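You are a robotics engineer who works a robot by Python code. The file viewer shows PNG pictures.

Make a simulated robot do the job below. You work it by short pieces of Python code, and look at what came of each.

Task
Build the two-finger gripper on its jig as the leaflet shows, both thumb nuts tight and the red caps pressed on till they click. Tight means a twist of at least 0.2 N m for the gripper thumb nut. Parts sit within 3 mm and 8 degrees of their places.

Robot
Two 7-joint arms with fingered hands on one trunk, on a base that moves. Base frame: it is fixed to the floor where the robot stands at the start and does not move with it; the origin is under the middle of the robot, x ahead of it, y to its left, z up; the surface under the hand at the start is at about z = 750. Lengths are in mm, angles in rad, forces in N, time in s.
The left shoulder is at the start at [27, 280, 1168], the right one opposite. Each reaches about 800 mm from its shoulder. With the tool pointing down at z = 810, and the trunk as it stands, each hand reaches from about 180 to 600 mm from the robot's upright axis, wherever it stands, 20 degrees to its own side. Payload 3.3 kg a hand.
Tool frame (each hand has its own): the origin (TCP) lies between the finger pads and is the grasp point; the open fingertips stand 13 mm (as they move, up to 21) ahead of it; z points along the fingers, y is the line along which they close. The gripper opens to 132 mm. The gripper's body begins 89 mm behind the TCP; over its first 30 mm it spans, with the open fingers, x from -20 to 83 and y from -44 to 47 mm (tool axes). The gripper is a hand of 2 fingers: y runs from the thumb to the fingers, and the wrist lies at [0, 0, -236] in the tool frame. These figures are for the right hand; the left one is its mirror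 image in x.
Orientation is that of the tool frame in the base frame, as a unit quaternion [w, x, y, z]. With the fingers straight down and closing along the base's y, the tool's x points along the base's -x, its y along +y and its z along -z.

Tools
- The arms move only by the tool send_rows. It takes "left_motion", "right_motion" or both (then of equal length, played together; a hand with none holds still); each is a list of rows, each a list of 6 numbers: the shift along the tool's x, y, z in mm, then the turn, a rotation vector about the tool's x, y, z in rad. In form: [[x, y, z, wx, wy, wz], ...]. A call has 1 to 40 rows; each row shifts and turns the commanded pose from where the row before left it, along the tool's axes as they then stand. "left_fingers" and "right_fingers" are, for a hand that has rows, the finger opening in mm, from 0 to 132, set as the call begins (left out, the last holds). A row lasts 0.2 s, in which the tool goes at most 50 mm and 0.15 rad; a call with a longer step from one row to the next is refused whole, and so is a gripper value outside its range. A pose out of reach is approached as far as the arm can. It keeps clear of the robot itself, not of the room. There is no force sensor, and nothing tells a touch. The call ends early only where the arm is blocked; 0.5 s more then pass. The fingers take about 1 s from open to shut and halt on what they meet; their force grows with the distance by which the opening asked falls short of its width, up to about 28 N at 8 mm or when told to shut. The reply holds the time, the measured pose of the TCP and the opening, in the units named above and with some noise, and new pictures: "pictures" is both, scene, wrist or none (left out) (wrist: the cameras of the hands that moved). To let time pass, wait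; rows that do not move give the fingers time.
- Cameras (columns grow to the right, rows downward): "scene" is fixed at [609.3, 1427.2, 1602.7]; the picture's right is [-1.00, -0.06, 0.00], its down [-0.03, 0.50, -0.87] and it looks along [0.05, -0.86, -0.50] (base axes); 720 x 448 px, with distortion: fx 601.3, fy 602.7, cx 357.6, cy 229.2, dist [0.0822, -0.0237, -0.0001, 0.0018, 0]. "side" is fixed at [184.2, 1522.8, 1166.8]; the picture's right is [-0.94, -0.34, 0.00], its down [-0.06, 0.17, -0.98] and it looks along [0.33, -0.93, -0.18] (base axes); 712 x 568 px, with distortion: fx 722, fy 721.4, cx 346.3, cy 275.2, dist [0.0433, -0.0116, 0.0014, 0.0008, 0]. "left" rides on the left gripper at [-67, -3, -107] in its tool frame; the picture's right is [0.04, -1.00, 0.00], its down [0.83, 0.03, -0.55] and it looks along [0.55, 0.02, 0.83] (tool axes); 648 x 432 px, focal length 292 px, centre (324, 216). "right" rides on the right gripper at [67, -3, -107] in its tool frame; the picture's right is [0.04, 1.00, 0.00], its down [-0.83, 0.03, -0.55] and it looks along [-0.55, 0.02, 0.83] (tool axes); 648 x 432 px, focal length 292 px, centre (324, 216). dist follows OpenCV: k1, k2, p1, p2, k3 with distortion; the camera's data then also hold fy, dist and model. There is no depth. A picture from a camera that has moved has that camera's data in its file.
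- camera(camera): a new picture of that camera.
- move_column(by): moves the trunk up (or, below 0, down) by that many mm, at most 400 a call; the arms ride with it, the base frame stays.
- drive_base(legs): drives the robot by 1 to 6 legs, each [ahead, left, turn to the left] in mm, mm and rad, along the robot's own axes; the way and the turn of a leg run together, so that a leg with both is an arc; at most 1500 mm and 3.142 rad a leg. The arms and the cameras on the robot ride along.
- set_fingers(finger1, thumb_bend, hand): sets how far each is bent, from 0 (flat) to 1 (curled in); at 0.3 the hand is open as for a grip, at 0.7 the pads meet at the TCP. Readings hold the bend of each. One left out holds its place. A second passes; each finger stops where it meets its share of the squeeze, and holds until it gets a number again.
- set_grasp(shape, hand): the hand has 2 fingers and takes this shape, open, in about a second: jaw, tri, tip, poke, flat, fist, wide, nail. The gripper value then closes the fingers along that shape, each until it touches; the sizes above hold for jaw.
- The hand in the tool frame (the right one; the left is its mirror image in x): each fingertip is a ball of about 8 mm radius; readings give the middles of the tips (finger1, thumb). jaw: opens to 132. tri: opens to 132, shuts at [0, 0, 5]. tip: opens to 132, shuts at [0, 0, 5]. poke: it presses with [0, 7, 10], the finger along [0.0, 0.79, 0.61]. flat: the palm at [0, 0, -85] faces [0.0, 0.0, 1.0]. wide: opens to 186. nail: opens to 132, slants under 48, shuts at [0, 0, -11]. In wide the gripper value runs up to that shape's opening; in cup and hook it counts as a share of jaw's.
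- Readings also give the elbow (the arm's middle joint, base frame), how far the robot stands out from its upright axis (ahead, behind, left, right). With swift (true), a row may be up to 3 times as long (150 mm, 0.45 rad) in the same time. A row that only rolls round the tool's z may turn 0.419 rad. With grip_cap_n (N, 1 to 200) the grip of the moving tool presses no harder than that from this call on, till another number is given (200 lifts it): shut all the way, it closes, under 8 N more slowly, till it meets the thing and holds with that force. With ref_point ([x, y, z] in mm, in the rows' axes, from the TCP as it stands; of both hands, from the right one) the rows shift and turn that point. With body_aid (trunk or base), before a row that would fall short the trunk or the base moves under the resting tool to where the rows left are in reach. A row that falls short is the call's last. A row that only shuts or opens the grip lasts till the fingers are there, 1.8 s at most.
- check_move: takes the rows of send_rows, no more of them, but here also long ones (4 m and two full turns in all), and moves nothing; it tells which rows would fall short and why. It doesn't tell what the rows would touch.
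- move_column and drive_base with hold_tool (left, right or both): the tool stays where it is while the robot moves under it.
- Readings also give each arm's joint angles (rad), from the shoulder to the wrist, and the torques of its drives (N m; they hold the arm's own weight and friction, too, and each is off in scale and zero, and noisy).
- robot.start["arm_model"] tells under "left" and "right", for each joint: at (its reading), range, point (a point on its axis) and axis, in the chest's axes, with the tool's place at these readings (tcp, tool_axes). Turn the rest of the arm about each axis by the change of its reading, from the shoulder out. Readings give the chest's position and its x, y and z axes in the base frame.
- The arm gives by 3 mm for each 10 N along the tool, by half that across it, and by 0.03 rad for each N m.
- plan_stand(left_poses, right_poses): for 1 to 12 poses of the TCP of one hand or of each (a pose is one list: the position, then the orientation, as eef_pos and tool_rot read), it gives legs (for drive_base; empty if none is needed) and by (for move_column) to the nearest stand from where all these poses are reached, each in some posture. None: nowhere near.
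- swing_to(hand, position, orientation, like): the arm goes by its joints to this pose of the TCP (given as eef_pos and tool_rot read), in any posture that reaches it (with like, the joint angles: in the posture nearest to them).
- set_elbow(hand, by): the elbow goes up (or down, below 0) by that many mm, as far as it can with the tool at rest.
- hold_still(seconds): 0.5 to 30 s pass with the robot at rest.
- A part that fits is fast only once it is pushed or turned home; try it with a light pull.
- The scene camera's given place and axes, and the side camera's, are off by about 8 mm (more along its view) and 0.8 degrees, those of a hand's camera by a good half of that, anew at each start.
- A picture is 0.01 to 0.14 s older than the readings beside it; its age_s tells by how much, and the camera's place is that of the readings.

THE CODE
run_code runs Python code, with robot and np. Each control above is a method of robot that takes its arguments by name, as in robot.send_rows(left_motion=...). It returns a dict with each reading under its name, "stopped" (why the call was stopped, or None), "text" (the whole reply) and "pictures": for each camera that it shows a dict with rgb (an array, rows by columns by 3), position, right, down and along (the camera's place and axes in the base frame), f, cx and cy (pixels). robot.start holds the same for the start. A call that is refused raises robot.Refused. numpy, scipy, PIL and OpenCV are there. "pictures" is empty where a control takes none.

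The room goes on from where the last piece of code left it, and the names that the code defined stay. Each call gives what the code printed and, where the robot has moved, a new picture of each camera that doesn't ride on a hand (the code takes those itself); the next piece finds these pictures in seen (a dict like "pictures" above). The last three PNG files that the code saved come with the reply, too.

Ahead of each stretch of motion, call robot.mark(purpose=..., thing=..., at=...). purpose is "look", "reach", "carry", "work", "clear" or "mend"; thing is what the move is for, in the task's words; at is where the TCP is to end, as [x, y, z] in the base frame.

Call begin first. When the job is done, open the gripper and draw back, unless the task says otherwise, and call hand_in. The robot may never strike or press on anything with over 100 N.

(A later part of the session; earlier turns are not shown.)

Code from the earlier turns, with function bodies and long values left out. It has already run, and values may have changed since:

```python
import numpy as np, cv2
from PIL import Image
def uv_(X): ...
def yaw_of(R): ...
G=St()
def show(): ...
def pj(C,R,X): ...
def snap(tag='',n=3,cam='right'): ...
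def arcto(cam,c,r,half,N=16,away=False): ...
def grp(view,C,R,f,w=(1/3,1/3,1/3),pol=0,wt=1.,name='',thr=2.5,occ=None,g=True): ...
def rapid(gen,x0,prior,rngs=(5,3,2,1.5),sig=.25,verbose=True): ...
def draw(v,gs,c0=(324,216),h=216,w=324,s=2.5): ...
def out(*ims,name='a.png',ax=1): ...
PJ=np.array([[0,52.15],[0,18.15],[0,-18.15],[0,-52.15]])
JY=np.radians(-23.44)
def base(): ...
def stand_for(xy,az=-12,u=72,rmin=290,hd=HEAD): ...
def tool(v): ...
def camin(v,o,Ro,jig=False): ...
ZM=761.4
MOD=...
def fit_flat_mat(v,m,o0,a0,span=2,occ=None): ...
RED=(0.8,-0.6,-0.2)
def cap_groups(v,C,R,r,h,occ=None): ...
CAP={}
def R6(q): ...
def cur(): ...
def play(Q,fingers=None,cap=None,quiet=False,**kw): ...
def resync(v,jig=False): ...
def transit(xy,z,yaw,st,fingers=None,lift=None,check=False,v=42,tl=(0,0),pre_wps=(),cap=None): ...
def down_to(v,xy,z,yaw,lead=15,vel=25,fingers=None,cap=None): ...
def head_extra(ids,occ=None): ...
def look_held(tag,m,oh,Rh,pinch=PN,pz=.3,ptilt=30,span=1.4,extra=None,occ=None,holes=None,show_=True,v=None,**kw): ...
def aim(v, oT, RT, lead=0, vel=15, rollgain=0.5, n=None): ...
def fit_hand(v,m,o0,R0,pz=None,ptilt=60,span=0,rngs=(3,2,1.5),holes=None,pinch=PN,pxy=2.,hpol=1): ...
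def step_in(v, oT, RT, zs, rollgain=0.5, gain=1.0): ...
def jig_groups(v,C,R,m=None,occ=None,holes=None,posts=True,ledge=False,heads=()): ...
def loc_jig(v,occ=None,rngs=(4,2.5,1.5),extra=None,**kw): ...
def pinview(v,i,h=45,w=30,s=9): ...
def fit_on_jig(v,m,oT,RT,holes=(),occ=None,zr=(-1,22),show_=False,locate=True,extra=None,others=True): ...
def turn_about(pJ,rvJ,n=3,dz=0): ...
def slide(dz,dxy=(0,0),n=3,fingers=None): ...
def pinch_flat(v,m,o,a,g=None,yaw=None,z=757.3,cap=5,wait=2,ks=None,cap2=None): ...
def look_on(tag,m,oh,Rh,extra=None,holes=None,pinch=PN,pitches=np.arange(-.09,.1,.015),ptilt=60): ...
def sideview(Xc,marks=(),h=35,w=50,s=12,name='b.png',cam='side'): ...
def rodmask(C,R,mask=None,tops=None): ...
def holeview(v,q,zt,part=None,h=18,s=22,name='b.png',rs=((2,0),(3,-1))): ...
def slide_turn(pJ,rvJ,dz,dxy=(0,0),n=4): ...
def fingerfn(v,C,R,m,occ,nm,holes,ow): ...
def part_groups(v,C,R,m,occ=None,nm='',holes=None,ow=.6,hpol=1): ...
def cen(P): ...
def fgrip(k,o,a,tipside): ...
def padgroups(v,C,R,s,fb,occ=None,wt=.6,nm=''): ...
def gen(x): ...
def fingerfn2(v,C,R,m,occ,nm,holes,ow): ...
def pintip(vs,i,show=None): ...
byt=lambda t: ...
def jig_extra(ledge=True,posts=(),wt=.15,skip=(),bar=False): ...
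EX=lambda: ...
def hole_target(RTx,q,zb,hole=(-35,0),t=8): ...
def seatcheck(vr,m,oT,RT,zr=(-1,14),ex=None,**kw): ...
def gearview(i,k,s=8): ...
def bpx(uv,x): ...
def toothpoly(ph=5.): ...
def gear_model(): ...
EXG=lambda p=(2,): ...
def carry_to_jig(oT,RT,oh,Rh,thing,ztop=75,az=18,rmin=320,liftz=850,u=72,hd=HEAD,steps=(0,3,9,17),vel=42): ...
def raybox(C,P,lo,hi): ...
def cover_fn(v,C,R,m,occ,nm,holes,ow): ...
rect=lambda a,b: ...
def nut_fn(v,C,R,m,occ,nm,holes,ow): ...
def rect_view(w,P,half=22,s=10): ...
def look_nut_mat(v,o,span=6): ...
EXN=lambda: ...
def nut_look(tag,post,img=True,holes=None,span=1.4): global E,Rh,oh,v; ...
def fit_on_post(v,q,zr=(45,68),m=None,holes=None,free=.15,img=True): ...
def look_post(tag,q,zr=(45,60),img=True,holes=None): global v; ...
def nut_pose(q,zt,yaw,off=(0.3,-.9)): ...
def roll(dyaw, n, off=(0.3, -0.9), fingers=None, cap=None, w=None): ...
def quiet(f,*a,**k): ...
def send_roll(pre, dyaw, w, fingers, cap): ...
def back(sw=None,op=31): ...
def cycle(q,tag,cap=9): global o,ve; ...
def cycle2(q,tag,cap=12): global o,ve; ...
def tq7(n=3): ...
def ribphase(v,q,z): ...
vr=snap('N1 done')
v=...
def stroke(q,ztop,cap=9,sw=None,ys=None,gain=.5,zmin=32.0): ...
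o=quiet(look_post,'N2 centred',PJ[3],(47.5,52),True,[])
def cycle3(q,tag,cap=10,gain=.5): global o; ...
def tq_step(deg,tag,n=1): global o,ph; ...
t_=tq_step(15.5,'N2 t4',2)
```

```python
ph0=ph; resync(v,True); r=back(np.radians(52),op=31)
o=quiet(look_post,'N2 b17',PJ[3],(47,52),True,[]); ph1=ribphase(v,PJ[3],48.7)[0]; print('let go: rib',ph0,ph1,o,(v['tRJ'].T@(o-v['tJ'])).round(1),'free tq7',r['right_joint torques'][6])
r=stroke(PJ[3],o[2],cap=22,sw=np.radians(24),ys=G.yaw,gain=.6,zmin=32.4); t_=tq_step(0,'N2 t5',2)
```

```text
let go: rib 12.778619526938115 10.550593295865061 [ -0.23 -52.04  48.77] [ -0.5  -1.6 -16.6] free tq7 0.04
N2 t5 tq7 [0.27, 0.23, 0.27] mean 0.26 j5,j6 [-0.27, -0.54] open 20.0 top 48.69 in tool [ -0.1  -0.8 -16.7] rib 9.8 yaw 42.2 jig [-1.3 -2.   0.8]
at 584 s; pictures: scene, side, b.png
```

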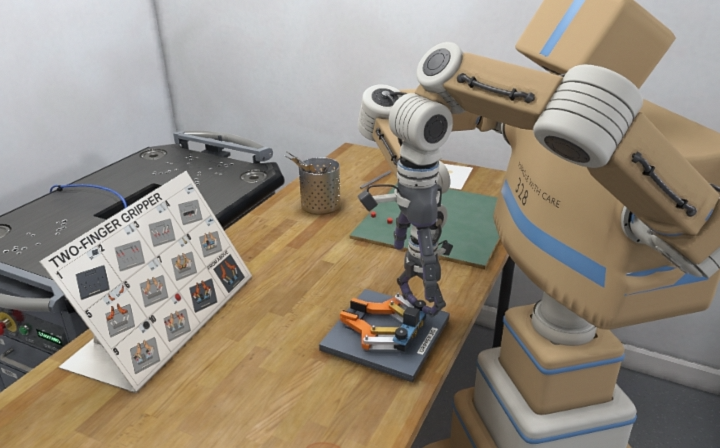

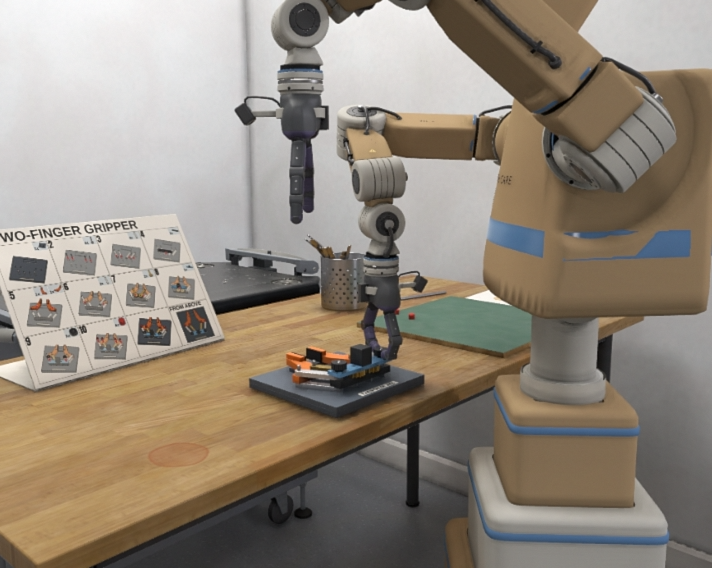

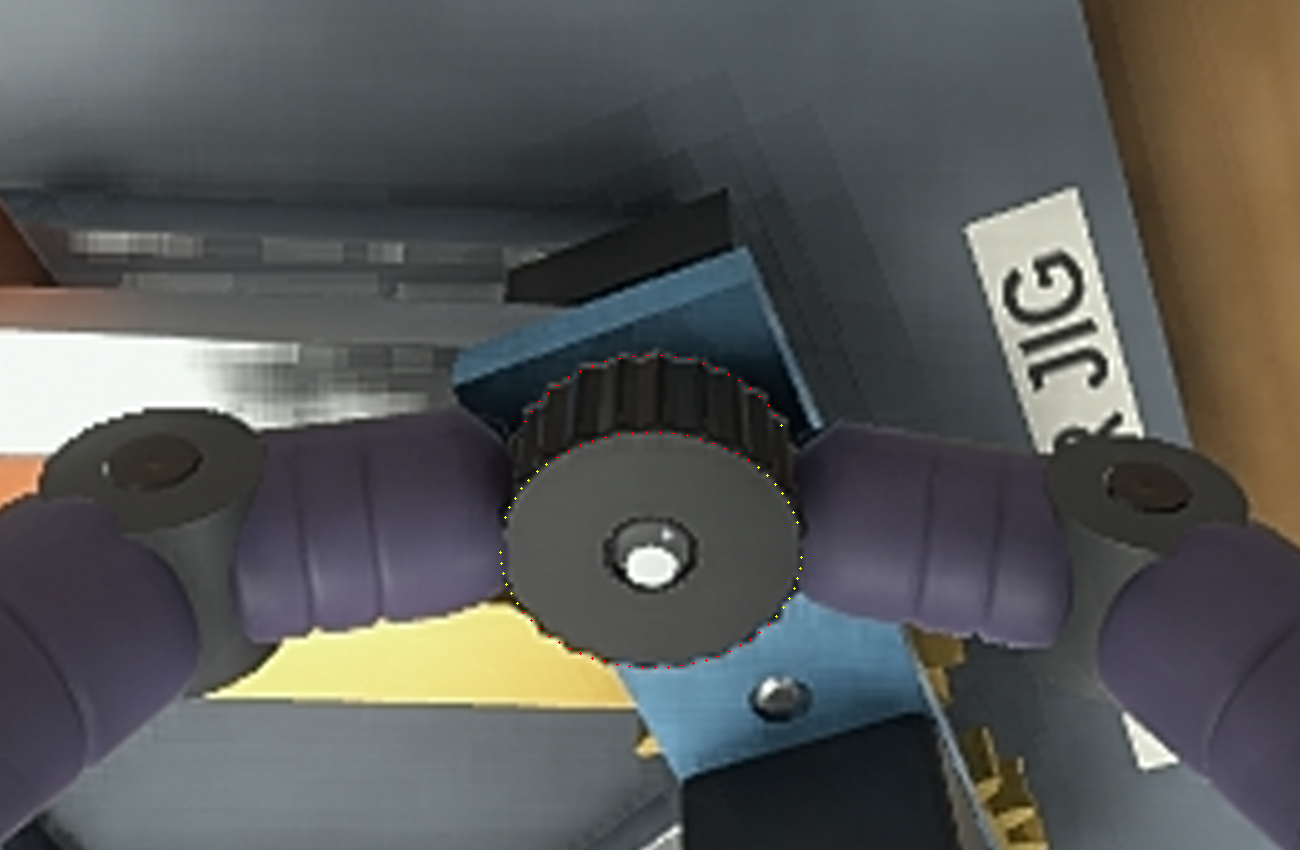

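```python
ph0=ph; t_=tq_step(12,'N2 t6',2); print('nut turned',-((ph0-ph+1.5)%15-1.5))
```

```text
N2 t6 tq7 [0.23, 0.12, 0.2] mean 0.18 j5,j6 [0.25, 0.28] open 19.8 top 48.70 in tool [  0.4  -1.1 -16.9] rib 10.2 yaw 30.4 jig [-1.2 -0.8 -0.5]
nut turned 0.3889373596613179
at 585 s; pictures: scene, side, b.png
```

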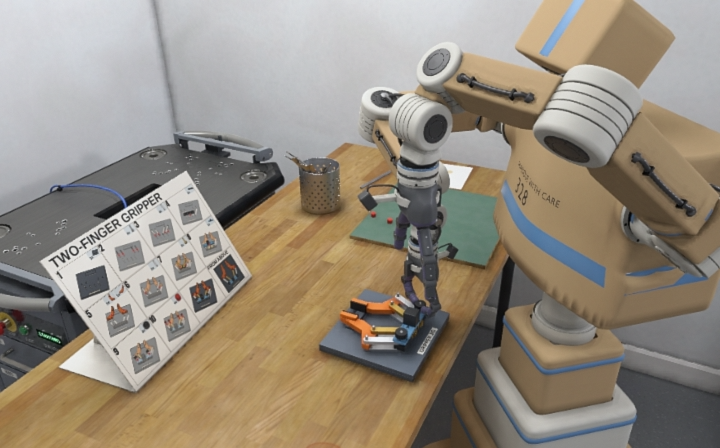

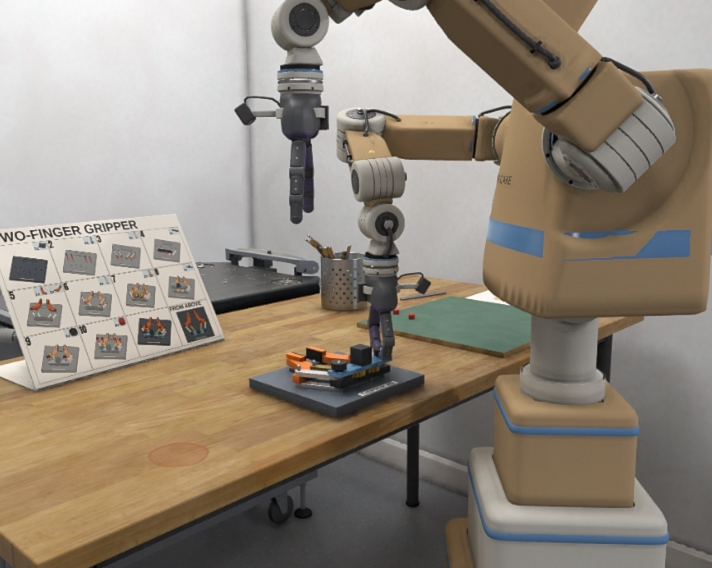

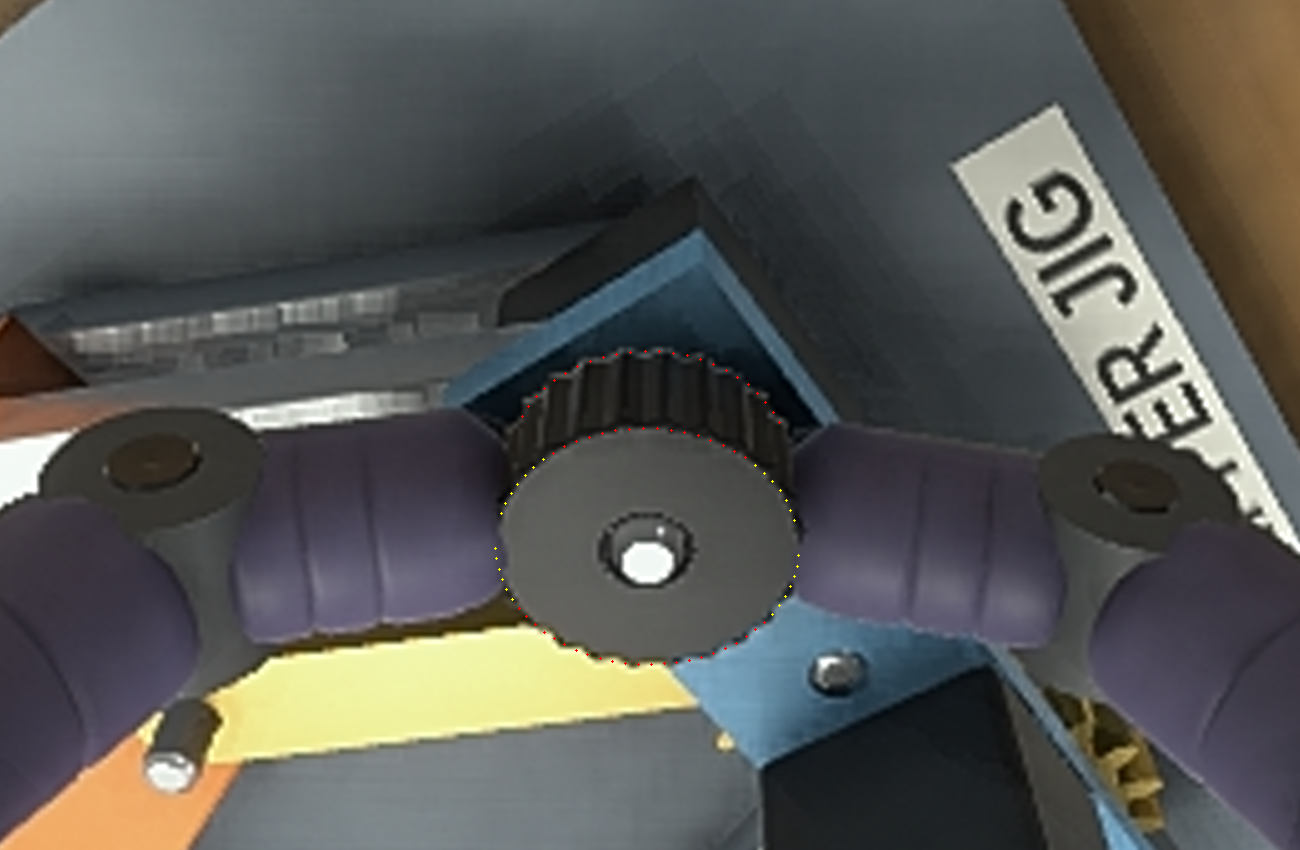

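```python
ph0=ph; resync(v,True); s=cur(); t=s.copy(); t[2]-=.7; print(v['tJ'])
r=send_roll([t,t],-np.radians(14.5),[1,1],0,27); t_=tq_step(0,'N2 t7',2); print('nut turned',-((ph0-ph+1.5)%15-1.5),G.last['right_joint torques'])
```

```text
[ -0.81 -51.25  31.76]
N2 t7 tq7 [0.33, 0.32, 0.4] mean 0.35 j5,j6 [0.51, -0.01] open 19.3 top 48.53 in tool [  0.2  -0.9 -17.2] rib 6.5 yaw 15.9 jig [-1.5 -1.  -0.7]
nut turned -3.693686717544786 [14.99, -0.91, 4.68, 0.39, 0.51, -0.01, 0.4]
at 587 s; pictures: scene, side, b.png
```

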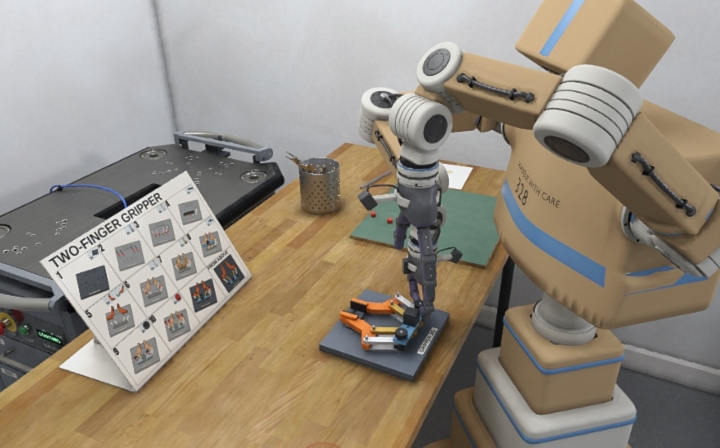

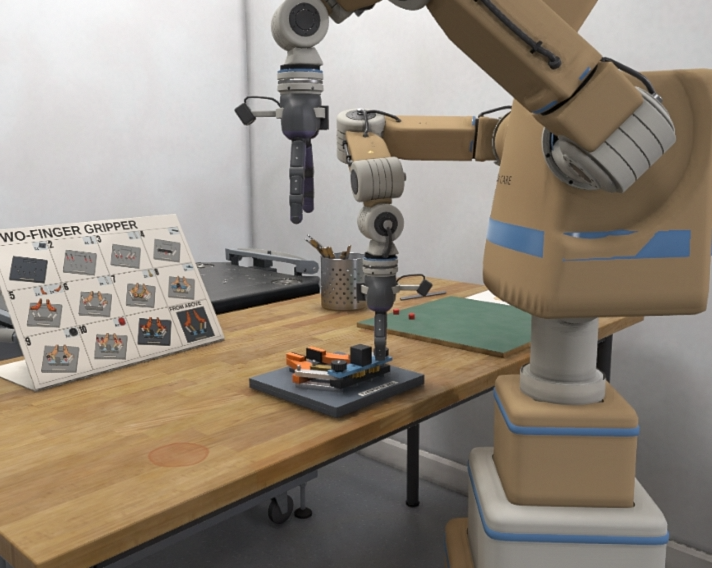

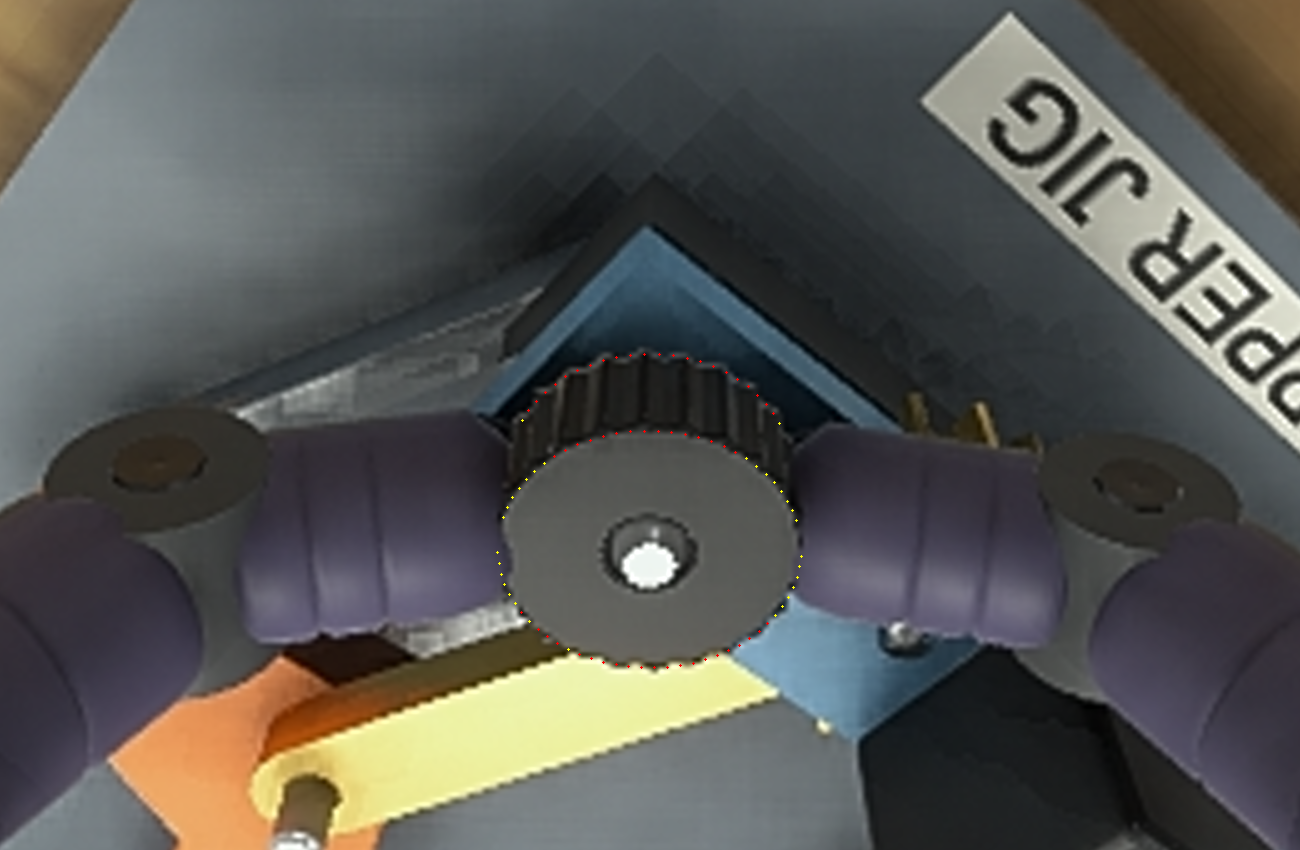

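```python
ps=robot.camera(camera='scene')['pictures']['scene']; pd=robot.camera(camera='side')['pictures']['side']
Image.fromarray(cv2.resize(ps['rgb'],None,fx=2,fy=2,interpolation=cv2.INTER_CUBIC)).save('a.png')
Image.fromarray(cv2.resize(pd['rgb'],None,fx=2,fy=2,interpolation=cv2.INTER_CUBIC)).save('b.png')
print([ (i,w.get('tag')) for i,w in enumerate(G.views)][:40])
print(base(), cur(), np.degrees(G.yaw))
```

```text
[(0, 'start'), (1, 'in1'), (2, 'in2'), (3, 'in3'), (4, 'pinC at'), (5, 'pinC gripped'), (6, 'pinC lifted'), (7, 'jig1'), (8, 'H1 hover'), (9, 'H1 low'), (10, 'H1 enter'), (11, 'H1 home'), (12, 'H1 released'), (13, 'pinA hover'), (14, 'pinA at'), (15, 'pinA gripped'), (16, 'H2 high'), (17, 'H2 low'), (18, 'H2 enter'), (19, 'H2 released'), (20, 'pinB hover'), (21, 'pinB at'), (22, 'pinB at2'), (23, 'pinB gripped'), (24, 'H3 high'), (25, 'H3 low'), (26, 'H3 low2'), (27, 'H3 enter'), (28, 'H3 released'), (29, 'pinD hover'), (30, 'pinD at'), (31, 'pinD at2'), (32, 'pinD gripped'), (33, 'H4 high'), (34, 'H4 low'), (35, 'H4 low2'), (36, 'H4 enter'), (37, 'H4 released'), (38, 'L1 hover'), (39, 'L1 at')]
[234.1 385.6   0.3] [534.77 368.16 801.06   0.28   0.     0.  ] 15.91865713033819
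at 587 s; pictures: a.png, b.png
```

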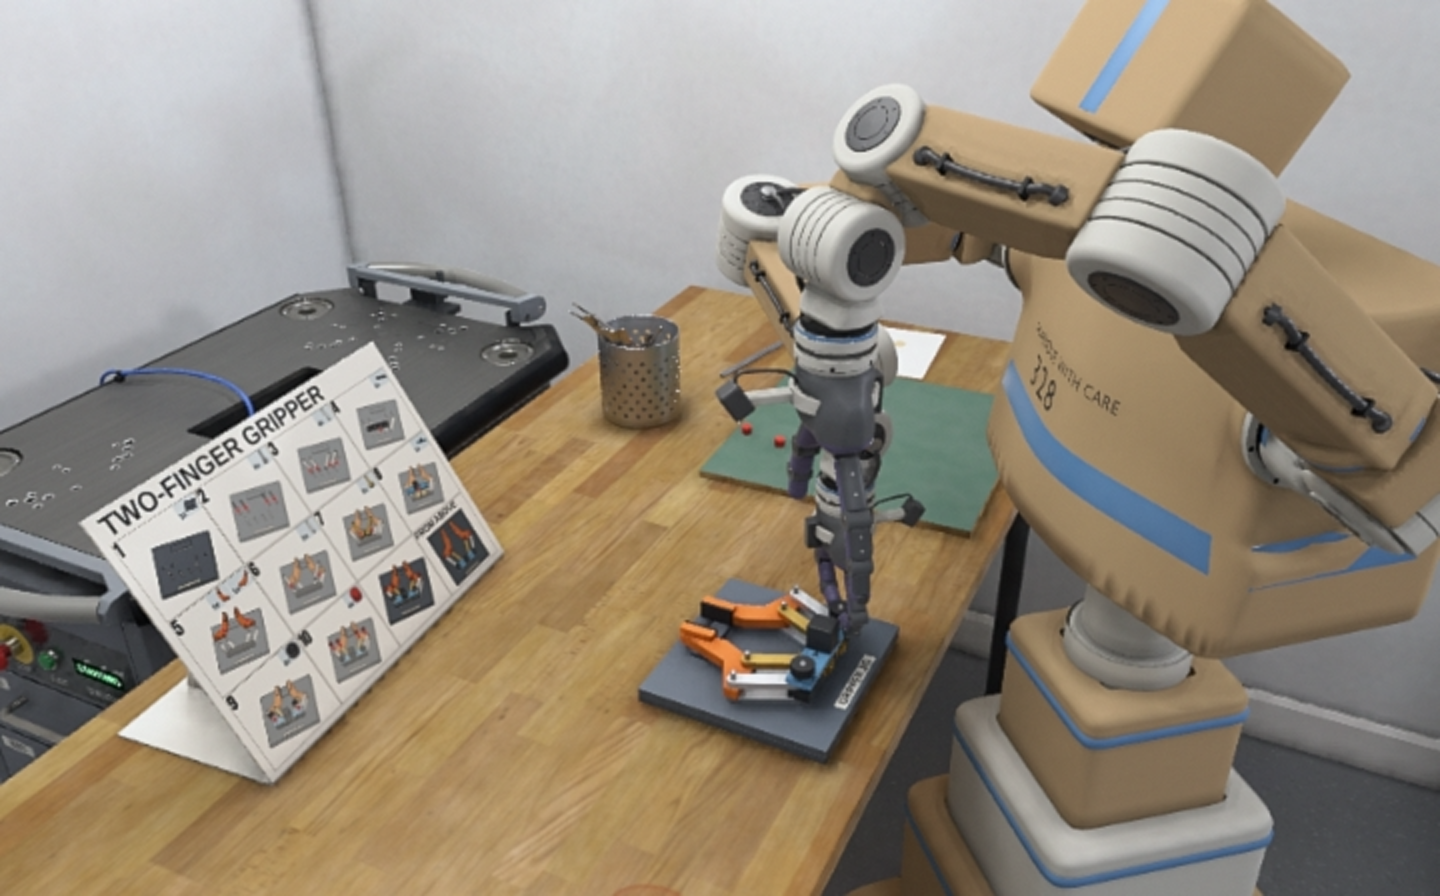

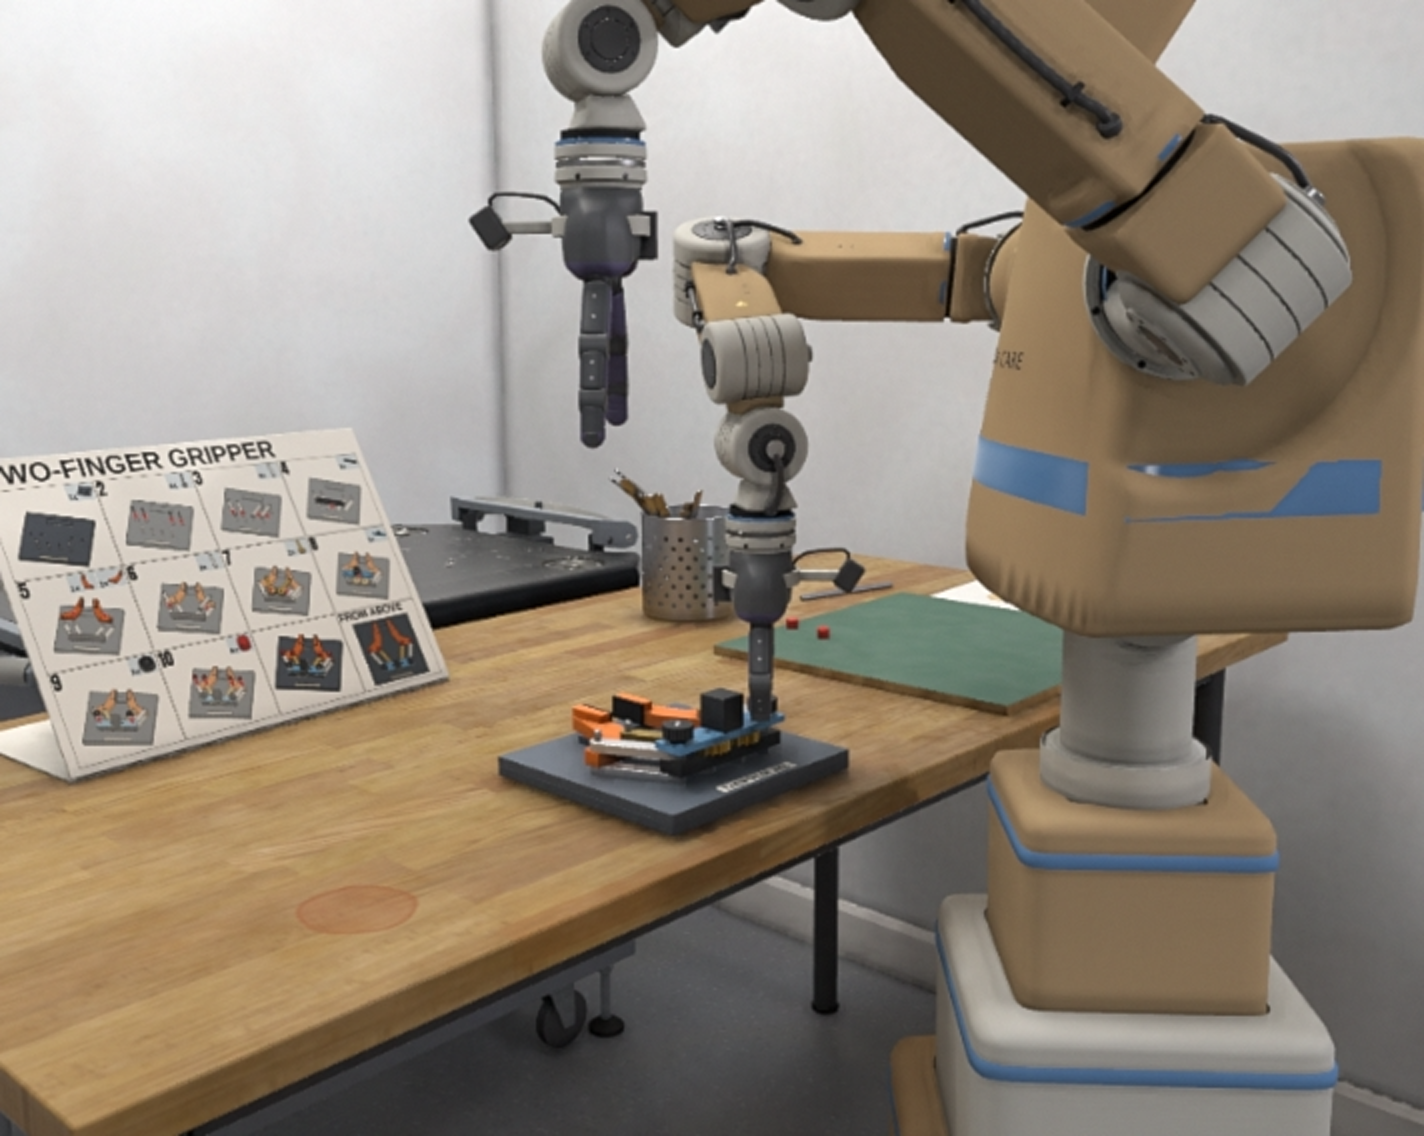

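```python
G.placed.append((dict(t=15,holes=[],poly=MOD['nut']['poly'],land=False),np.r_[PJ[3],48.7],np.eye(3)))
CR,CH=7.4,11.8
def cap_fn(v,C,R,m,occ,nm,holes,ow):
    return [dict(g,name=nm+'cap') for g in cap_groups(v,C+[0,0,m['t']],R,m['r'],m['t'],occ)]
a_=np.linspace(0,2*np.pi,24,endpoint=False)
MOD['cap']=dict(t=CH,r=CR,holes=[(0,0)],poly=CR*np.c_[np.cos(a_),np.sin(a_)],fn=cap_fn,land=False)
print('cup', bpx(ps,[320,208],750) if 'bpx' in globals() else None)
resync(v,True); s=cur()
robot.mark(purpose='clear',thing='thumb nut',at=(s[:3]+[0,0,14]).tolist())
play([s,s+[0,0,3,0,0,0],s+[0,0,14,0,0,0]],fingers=34,cap=5)
vr=snap('N2 released'); out(draw(vr,[],s=2))
```

```text
Traceback (most recent call last):
  File "code261", line 7, in <module>
    print('cup', bpx(ps,[320,208],750) if 'bpx' in globals() else None)
                 ~~~^^^^^^^^^^^^^^^^^^
TypeError: bpx() takes 2 positional arguments but 3 were given
at 587 s; pictures: none, as the robot has not moved
```

```python
print(len(G.placed),[np.round(p_[1],1).tolist() for p_ in G.placed[-3:]])
resync(v,True); s=cur()
robot.mark(purpose='clear',thing='thumb nut',at=(s[:3]+[0,0,14]).tolist())
play([s,s+[0,0,3,0,0,0],s+[0,0,14,0,0,0]],fingers=34,cap=5)
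vr=snap('N2 released'); out(draw(vr,[],s=2))
```

```text
14 [[0.0, 0.0, 34.1], [0.0, 52.2, 49.0], [0.0, -52.2, 48.7]]
t 589.2 cmd [534.83 367.69 815.38] yaw 15.9 err [1.77 2.21 0.12] rot(mrad) [ 1. -1. -9.] open 33.9 tips [[0.2, 25.0, -11.3], [0.3, -26.2, -11.9]] 
   q [ 1.71  0.12 -1.91  2.03 -1.23 -0.04  1.91] tq [15.82, -1.05, 4.29, 0.1, -0.01, 0.1, -0.07]
at 589 s; pictures: scene, side, a.png
```

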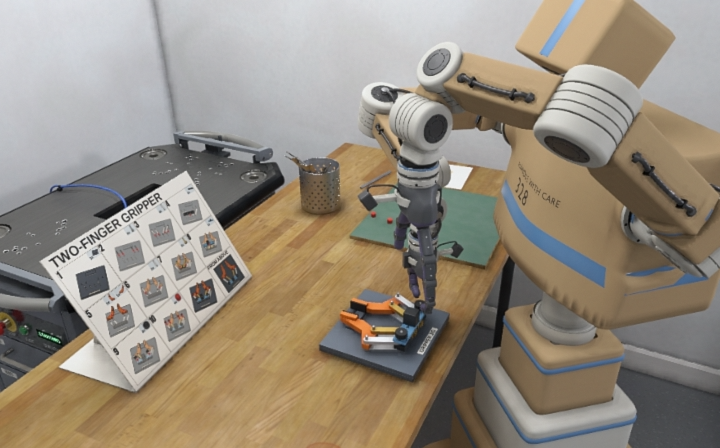

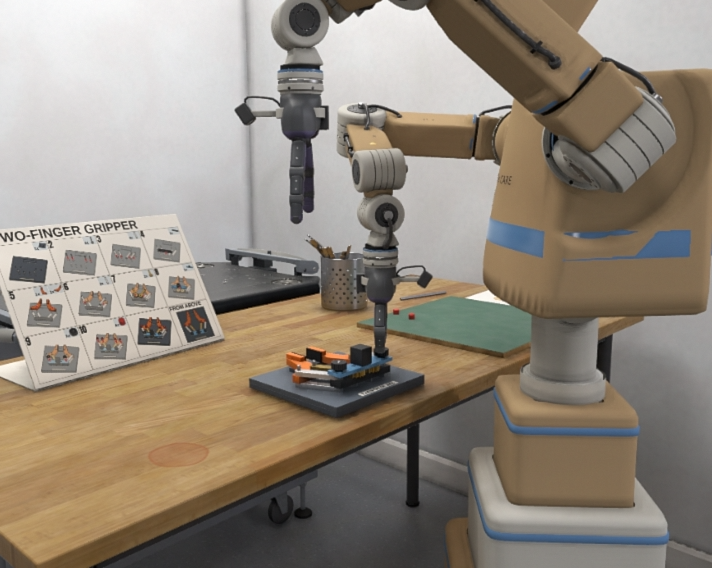

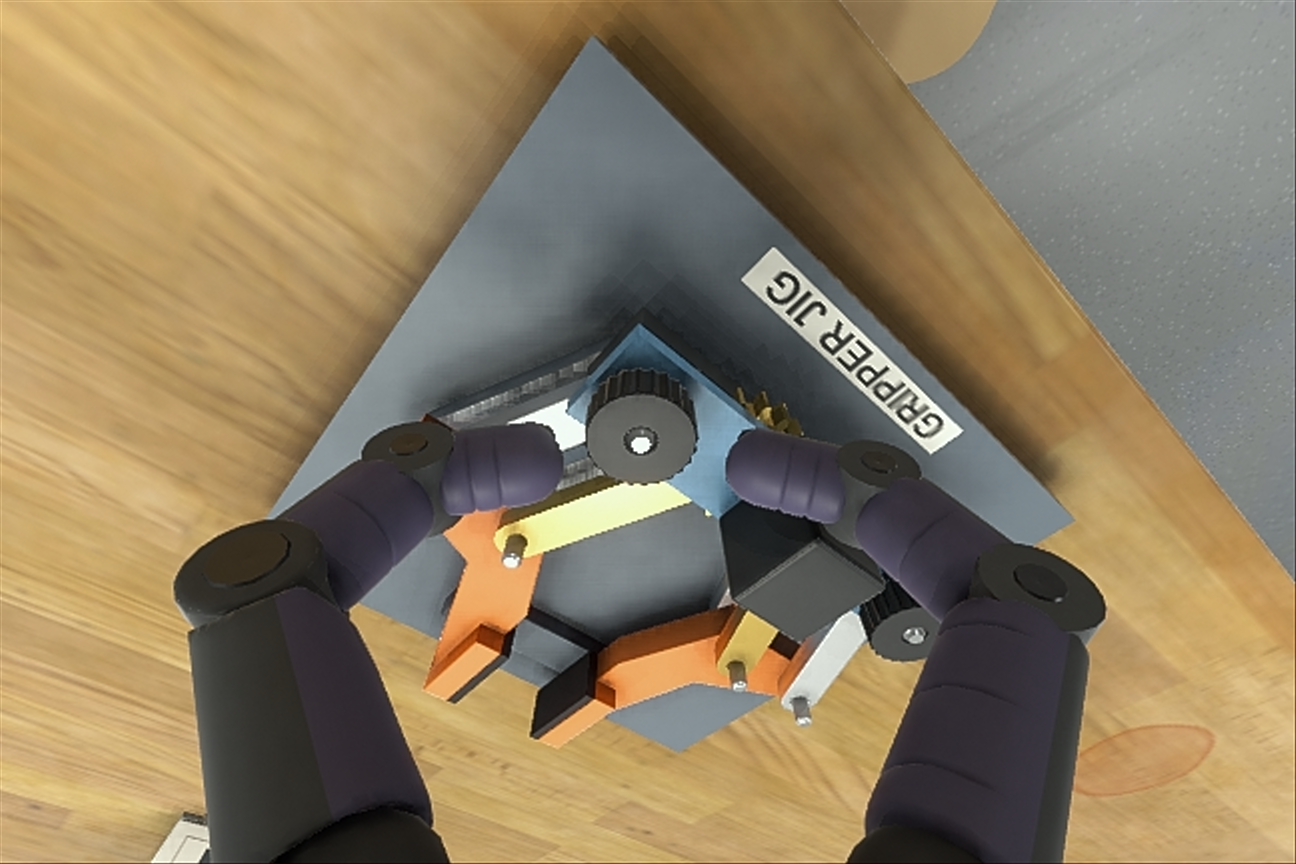

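```python
yawc=np.radians(45)
o=np.r_[CAP['C1'],ZM+CH]
st,r_,az_=stand_for(o,az=-20,u=72,rmin=310); print(st,r_,az_,uv_(st[:2]))
robot.mark(purpose='reach',thing='red cap',at=[o[0],o[1],760])
r=transit(o,848,yawc,st,lift=858,pre_wps=[cur()+[0,0,26,0,0,0]])
def look_cap_mat(v,o,span=6,img=True):
    o,a_,gs=fit_flat_mat(v,MOD['cap'],o,0.,span); tp,tR=tool(v); print('cap',o,'in tool',tR.T@(o-tp),'tcp',tp)
    if img: out(draw(v,gs,s=1.5),name='a.png'); out(draw(v,gs,pj(v['C'],v['Rw'],o-[0,0,5]),40,50,10),name='b.png')
    return o
if r:
    v=snap('C1 high'); o=look_cap_mat(v,o,span=12)
```

```text
[159.86 189.15   0.3 ] 331.6933781779206 -20.000000000000004 [ 72.   236.96]
base [162.6  190.2    0.31] None
t 594.0 cmd [604.63 -82.06 848.  ] yaw 45.2 err [-5.03  5.16  1.5 ] rot(mrad) [ -3.  -3. -13.] open 33.9 tips [[0.2, 25.0, -11.3], [0.3, -26.2, -11.9]] 
   q [ 1.99  1.02 -2.17  2.   -1.25  0.07  0.46] tq [13.58, -2.82, 4.22, 0.23, -0.08, -0.15, -0.01]
cap n44 +0.07/0.10
cap [600.83 -84.79 773.2 ] in tool [ 4.92 -6.08 76.45] tcp [599.91 -76.77 849.63]
at 594 s; pictures: scene, side, a.png, b.png
```

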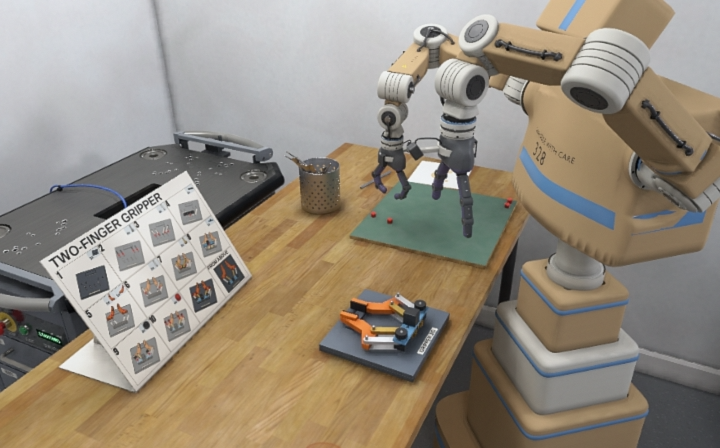

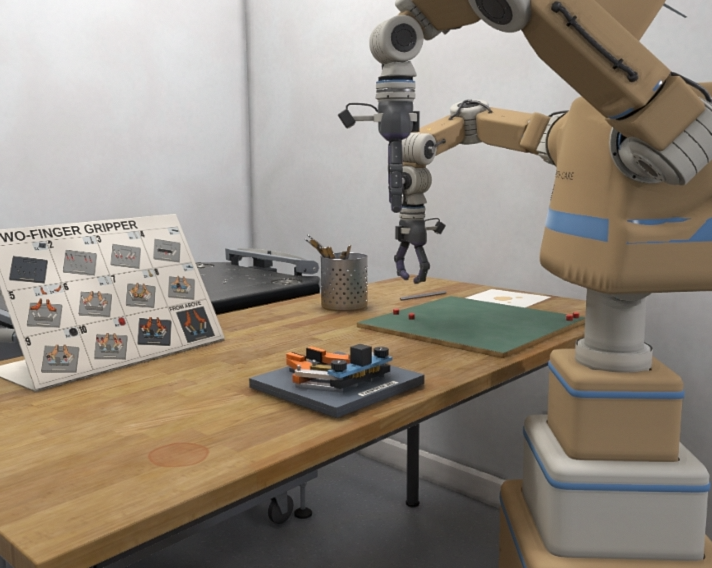

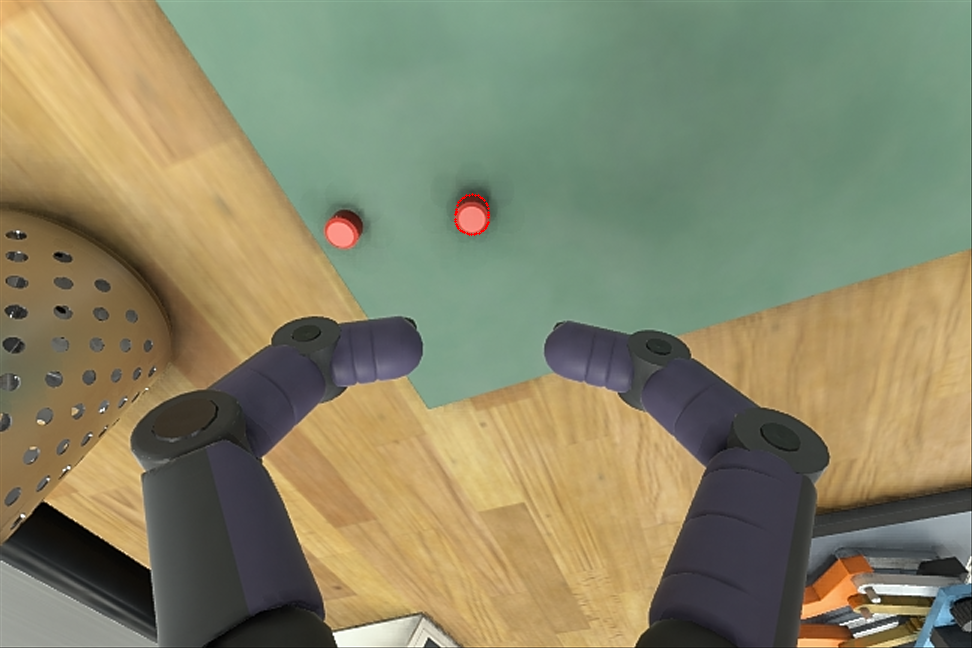

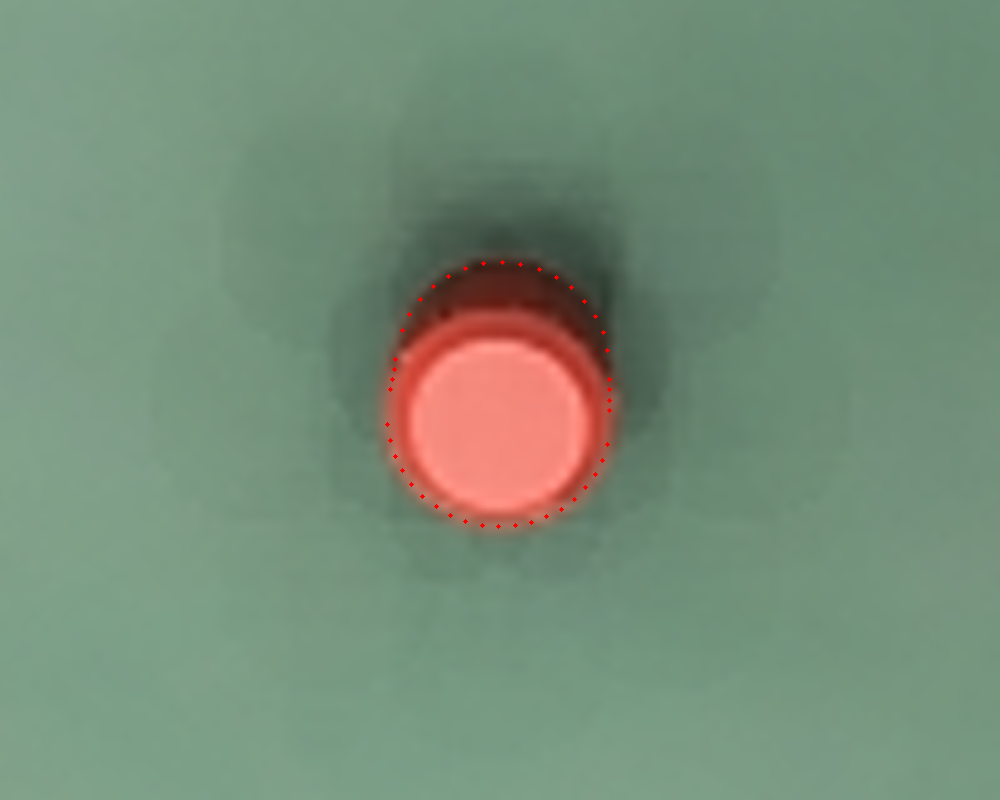

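```python
def over(o,yaw,off=(0.,-.9)):
    tR=R6(np.r_[0,0,0,yaw,0,0]); return (np.r_[o[:2],0]-tR@np.r_[off,0])[:2]
down_to(v,over(o,yawc),772.5,yawc,lead=15,fingers=26)
v=snap('C1 hover'); o=look_cap_mat(v,o,span=3)
```

```text
t 596.2 cmd [600.19 -84.16 772.5 ] yaw 45.0 err [-1.39 -4.34  0.3 ] rot(mrad) [-2. -1. -4.] open 25.2 tips [[-0.8, 21.5, -10.1], [0.3, -20.4, -11.2]] 
   q [ 1.74  1.02 -2.16  1.88 -1.1  -0.08  0.35] tq [13.72, -1.22, 4.33, 0.51, 0.0, 0.0, -0.13]
cap n44 +0.12/0.12
cap [600.87 -85.46 773.2 ] in tool [-2.96  0.74 -0.42] tcp [599.28 -88.07 772.79]
at 596 s; pictures: scene, side, a.png, b.png
```

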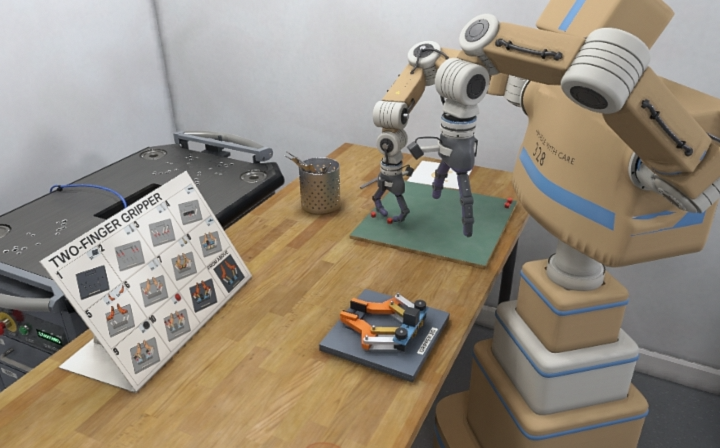

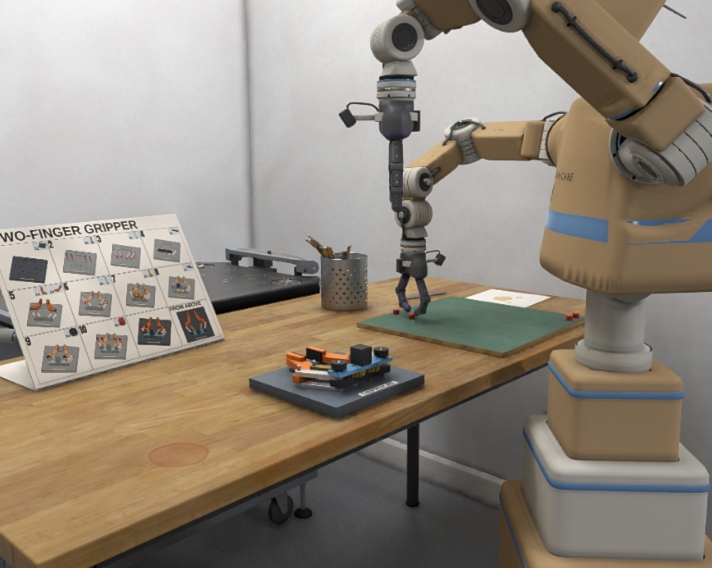

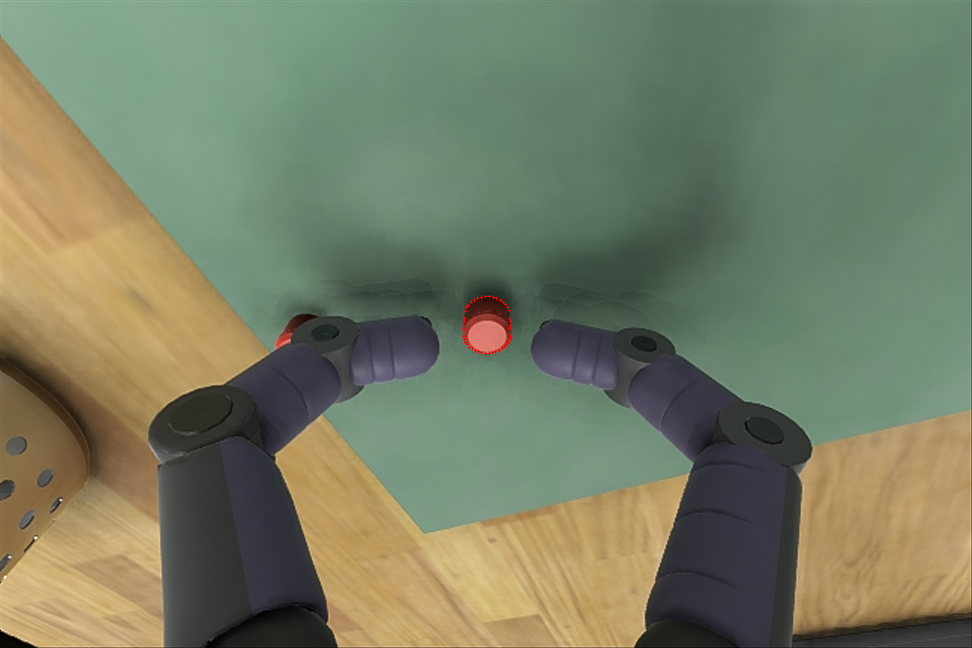

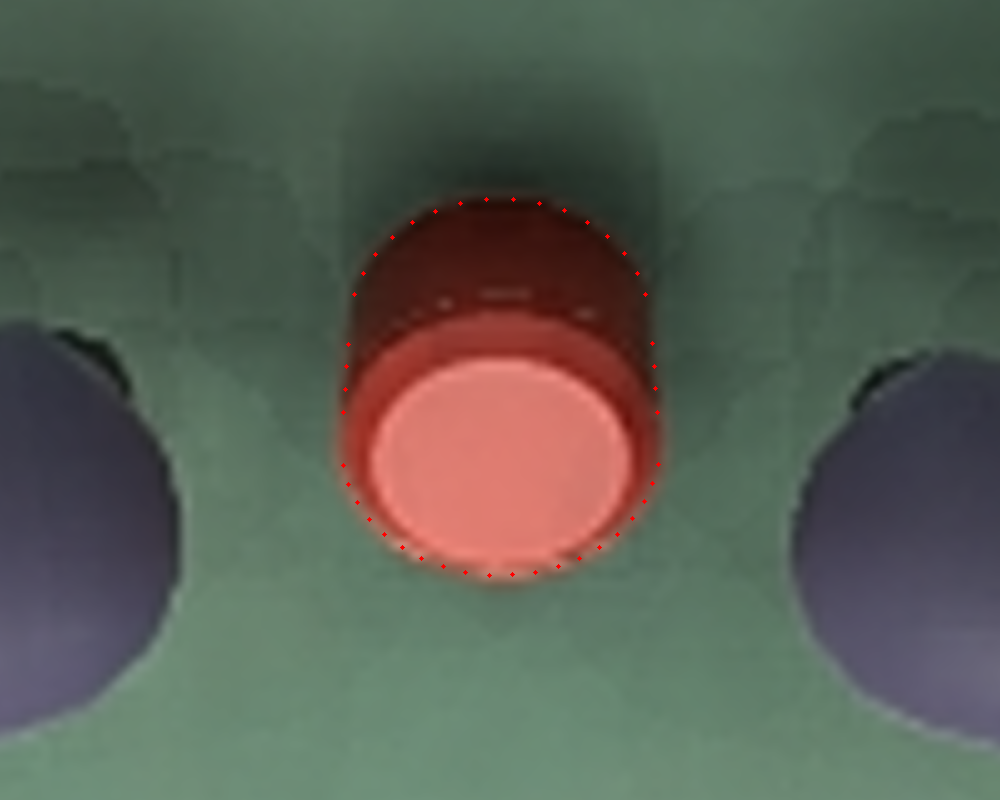

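```python
def cap_fn(v,C,R,m,occ,nm,holes,ow):
    r,h,rt,c=m['r'],m['t'],m['rt'],m['c']; gray=(1/3,1/3,1/3); z0=np.zeros(3); gs=[]
    gs.append(grp(v,C,R,arcto(C,z0,rt,1.75,26),gray,-1,1.,nm+'top',occ=occ,thr=2.))
    gs.append(grp(v,C,R,arcto(C,np.array([0,0,-c]),r,1.0,14),gray,-1,.5,nm+'cham',occ=occ,thr=1.))
    gs.append(grp(v,C,R,arcto(C,np.array([0,0,-c]),r,1.3,16,away=True),RED,-1,.3,nm+'far',occ=occ,thr=4,g=False))
    if m.get('foot',True): gs.append(grp(v,C,R,arcto(C,np.array([0,0,-h]),r,1.3,18),RED,-1,.6,nm+'foot',occ=occ,thr=3,g=False))
    return gs
MOD['cap'].update(fn=cap_fn,r=7.5,t=12,rt=6.,c=1.5)
vs=[byt('C1 hover')] if not isinstance(byt('C1 hover'),list) else byt('C1 hover')
def gen(x):
    m=dict(MOD['cap'],r=x[2],t=x[3],rt=x[4],c=x[5]); return part_groups(v,*camin(v,np.r_[x[:2],ZM+12],np.eye(3)),m)
x0=np.r_[o[:2],7.5,12,6,1.5]
x,sd,gs=rapid(gen,x0,lambda x:(x-x0)/[3,3,1,2,1,1],(2.5,1.5,1.2)); print(x,sd)
out(draw(v,gs,pj(v['C'],v['Rw'],o-[0,0,5]),30,40,12),name='b.png')
# opening readings on earlier nail pinches
for w in G.views:
    if 'gripped' in w['tag'] or 'lifted' in w['tag']: print(w['tag'],w['opening'],w['tips'].tolist(), w.get('part',[None])[0])
```

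```text
top n26 -0.00/0.08  cham n14 -0.00/0.08  far n16 +0.05/0.14  foot n18 -0.00/0.06
[600.93 -85.41   7.45  11.75   5.91   1.32] [0.05 0.05 0.06 0.2  0.04 0.15]
pinC gripped 0.7 [[0.7, 9.4, 5.1], [0.2, -9.6, 5.5]] None
pinC lifted 0.8 [[0.7, 9.4, 5.1], [0.2, -9.6, 5.5]] None
pinA gripped 2.5 [[-0.7, 10.2, 4.6], [-0.4, -8.3, 5.8]] None
pinB gripped 4.7 [[-0.1, 9.7, 5.3], [-0.1, -7.9, 4.2]] None
pinD gripped 4.3 [[-0.5, 8.4, 3.6], [-0.4, -10.1, 3.5]] None
gripped 7.8 [[0.1, 16.7, 5.7], [0.1, -11.1, 5.3]] [-0.7   2.68  7.76]
L1 lifted 6.8 [[1.4, 8.0, 3.0], [0.1, -6.9, 3.2]] [-1.33 -3.21  9.21]
gripped 14.9 [[-0.3, 14.6, -10.9], [-0.5, -15.7, -10.8]] [-13.49  -0.08 -10.59]
L1 lifted 8.8 [[-0.5, 9.8, -11.0], [-0.3, -15.8, -11.4]] [-13.73  -2.87  -8.11]
L1 lifted2 8.8 [[-0.5, 9.8, -11.0], [0.4, -15.8, -11.5]] [-13.59  -2.89  -8.23]
gripped 11.3 [[0.4, 11.5, -11.3], [0.2, -16.5, -11.5]] [ -1.25  -2.39 -11.32]
gripped 10.6 [[0.0, 10.0, -12.0], [-0.5, -15.1, -13.0]] [  1.16  -2.8  -12.53]
gripped 12.1 [[0.1, 13.6, -12.0], [0.3, -12.8, -12.9]] [  0.16  -0.28 -11.2 ]
gripped 20.4 [[0.4, 15.0, -12.2], [-0.1, -18.9, -11.8]] [ -0.09  -1.17 -15.67]
gripped 19.0 [[0.6, 16.6, -10.7], [0.4, -19.1, -11.8]] [-31.41   0.15 -14.7 ]
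gripped 21.2 [[0.0, 16.8, -12.2], [0.4, -19.7, -11.5]] [ 30.88   0.8  -15.73]
gripped 10.4 [[-0.6, 11.5, -12.4], [-0.6, -14.1, -12.3]] [ -1.58  -0.93 -10.8 ]
gripped 10.1 [[-0.1, 12.4, -10.9], [-0.4, -13.2, -13.1]] [ 3.41 -0.68 -9.04]
L6 lifted 7.4 [[0.3, 11.1, -9.4], [-0.3, -13.8, -12.5]] [ 4.23 -1.29 -7.62]
gripped 11.9 [[0.3, 11.8, -12.4], [0.2, -14.5, -13.2]] None
G1 gripped 10.2 [[-0.6, 12.4, -12.3], [-0.4, -12.9, -12.1]] None
G1 lifted 9.7 [[-0.2, 11.8, -10.9], [-0.4, -12.9, -12.1]] [ -3.54  -0.39 -11.29]
G2 gripped 11.2 [[-0.1, 11.7, -12.0], [0.3, -13.8, -12.5]] None
G2 lifted 10.4 [[0.3, 11.1, -12.4], [0.3, -13.8, -12.5]] [ -4.8   -1.28 -11.52]
cover gripped 21.8 [[0.3, 17.7, -10.6], [-0.1, -21.4, -11.8]] None
N1 gripped 21.2 [[-0.5, 18.1, -10.5], [0.0, -21.6, -11.2]] [  0.81  -1.12 -16.93]
N2 gripped 21.4 [[0.1, 16.0, -11.5], [-0.3, -20.2, -11.9]] [  0.77  -1.8  -18.04]
at 596 s; pictures: b.png
```

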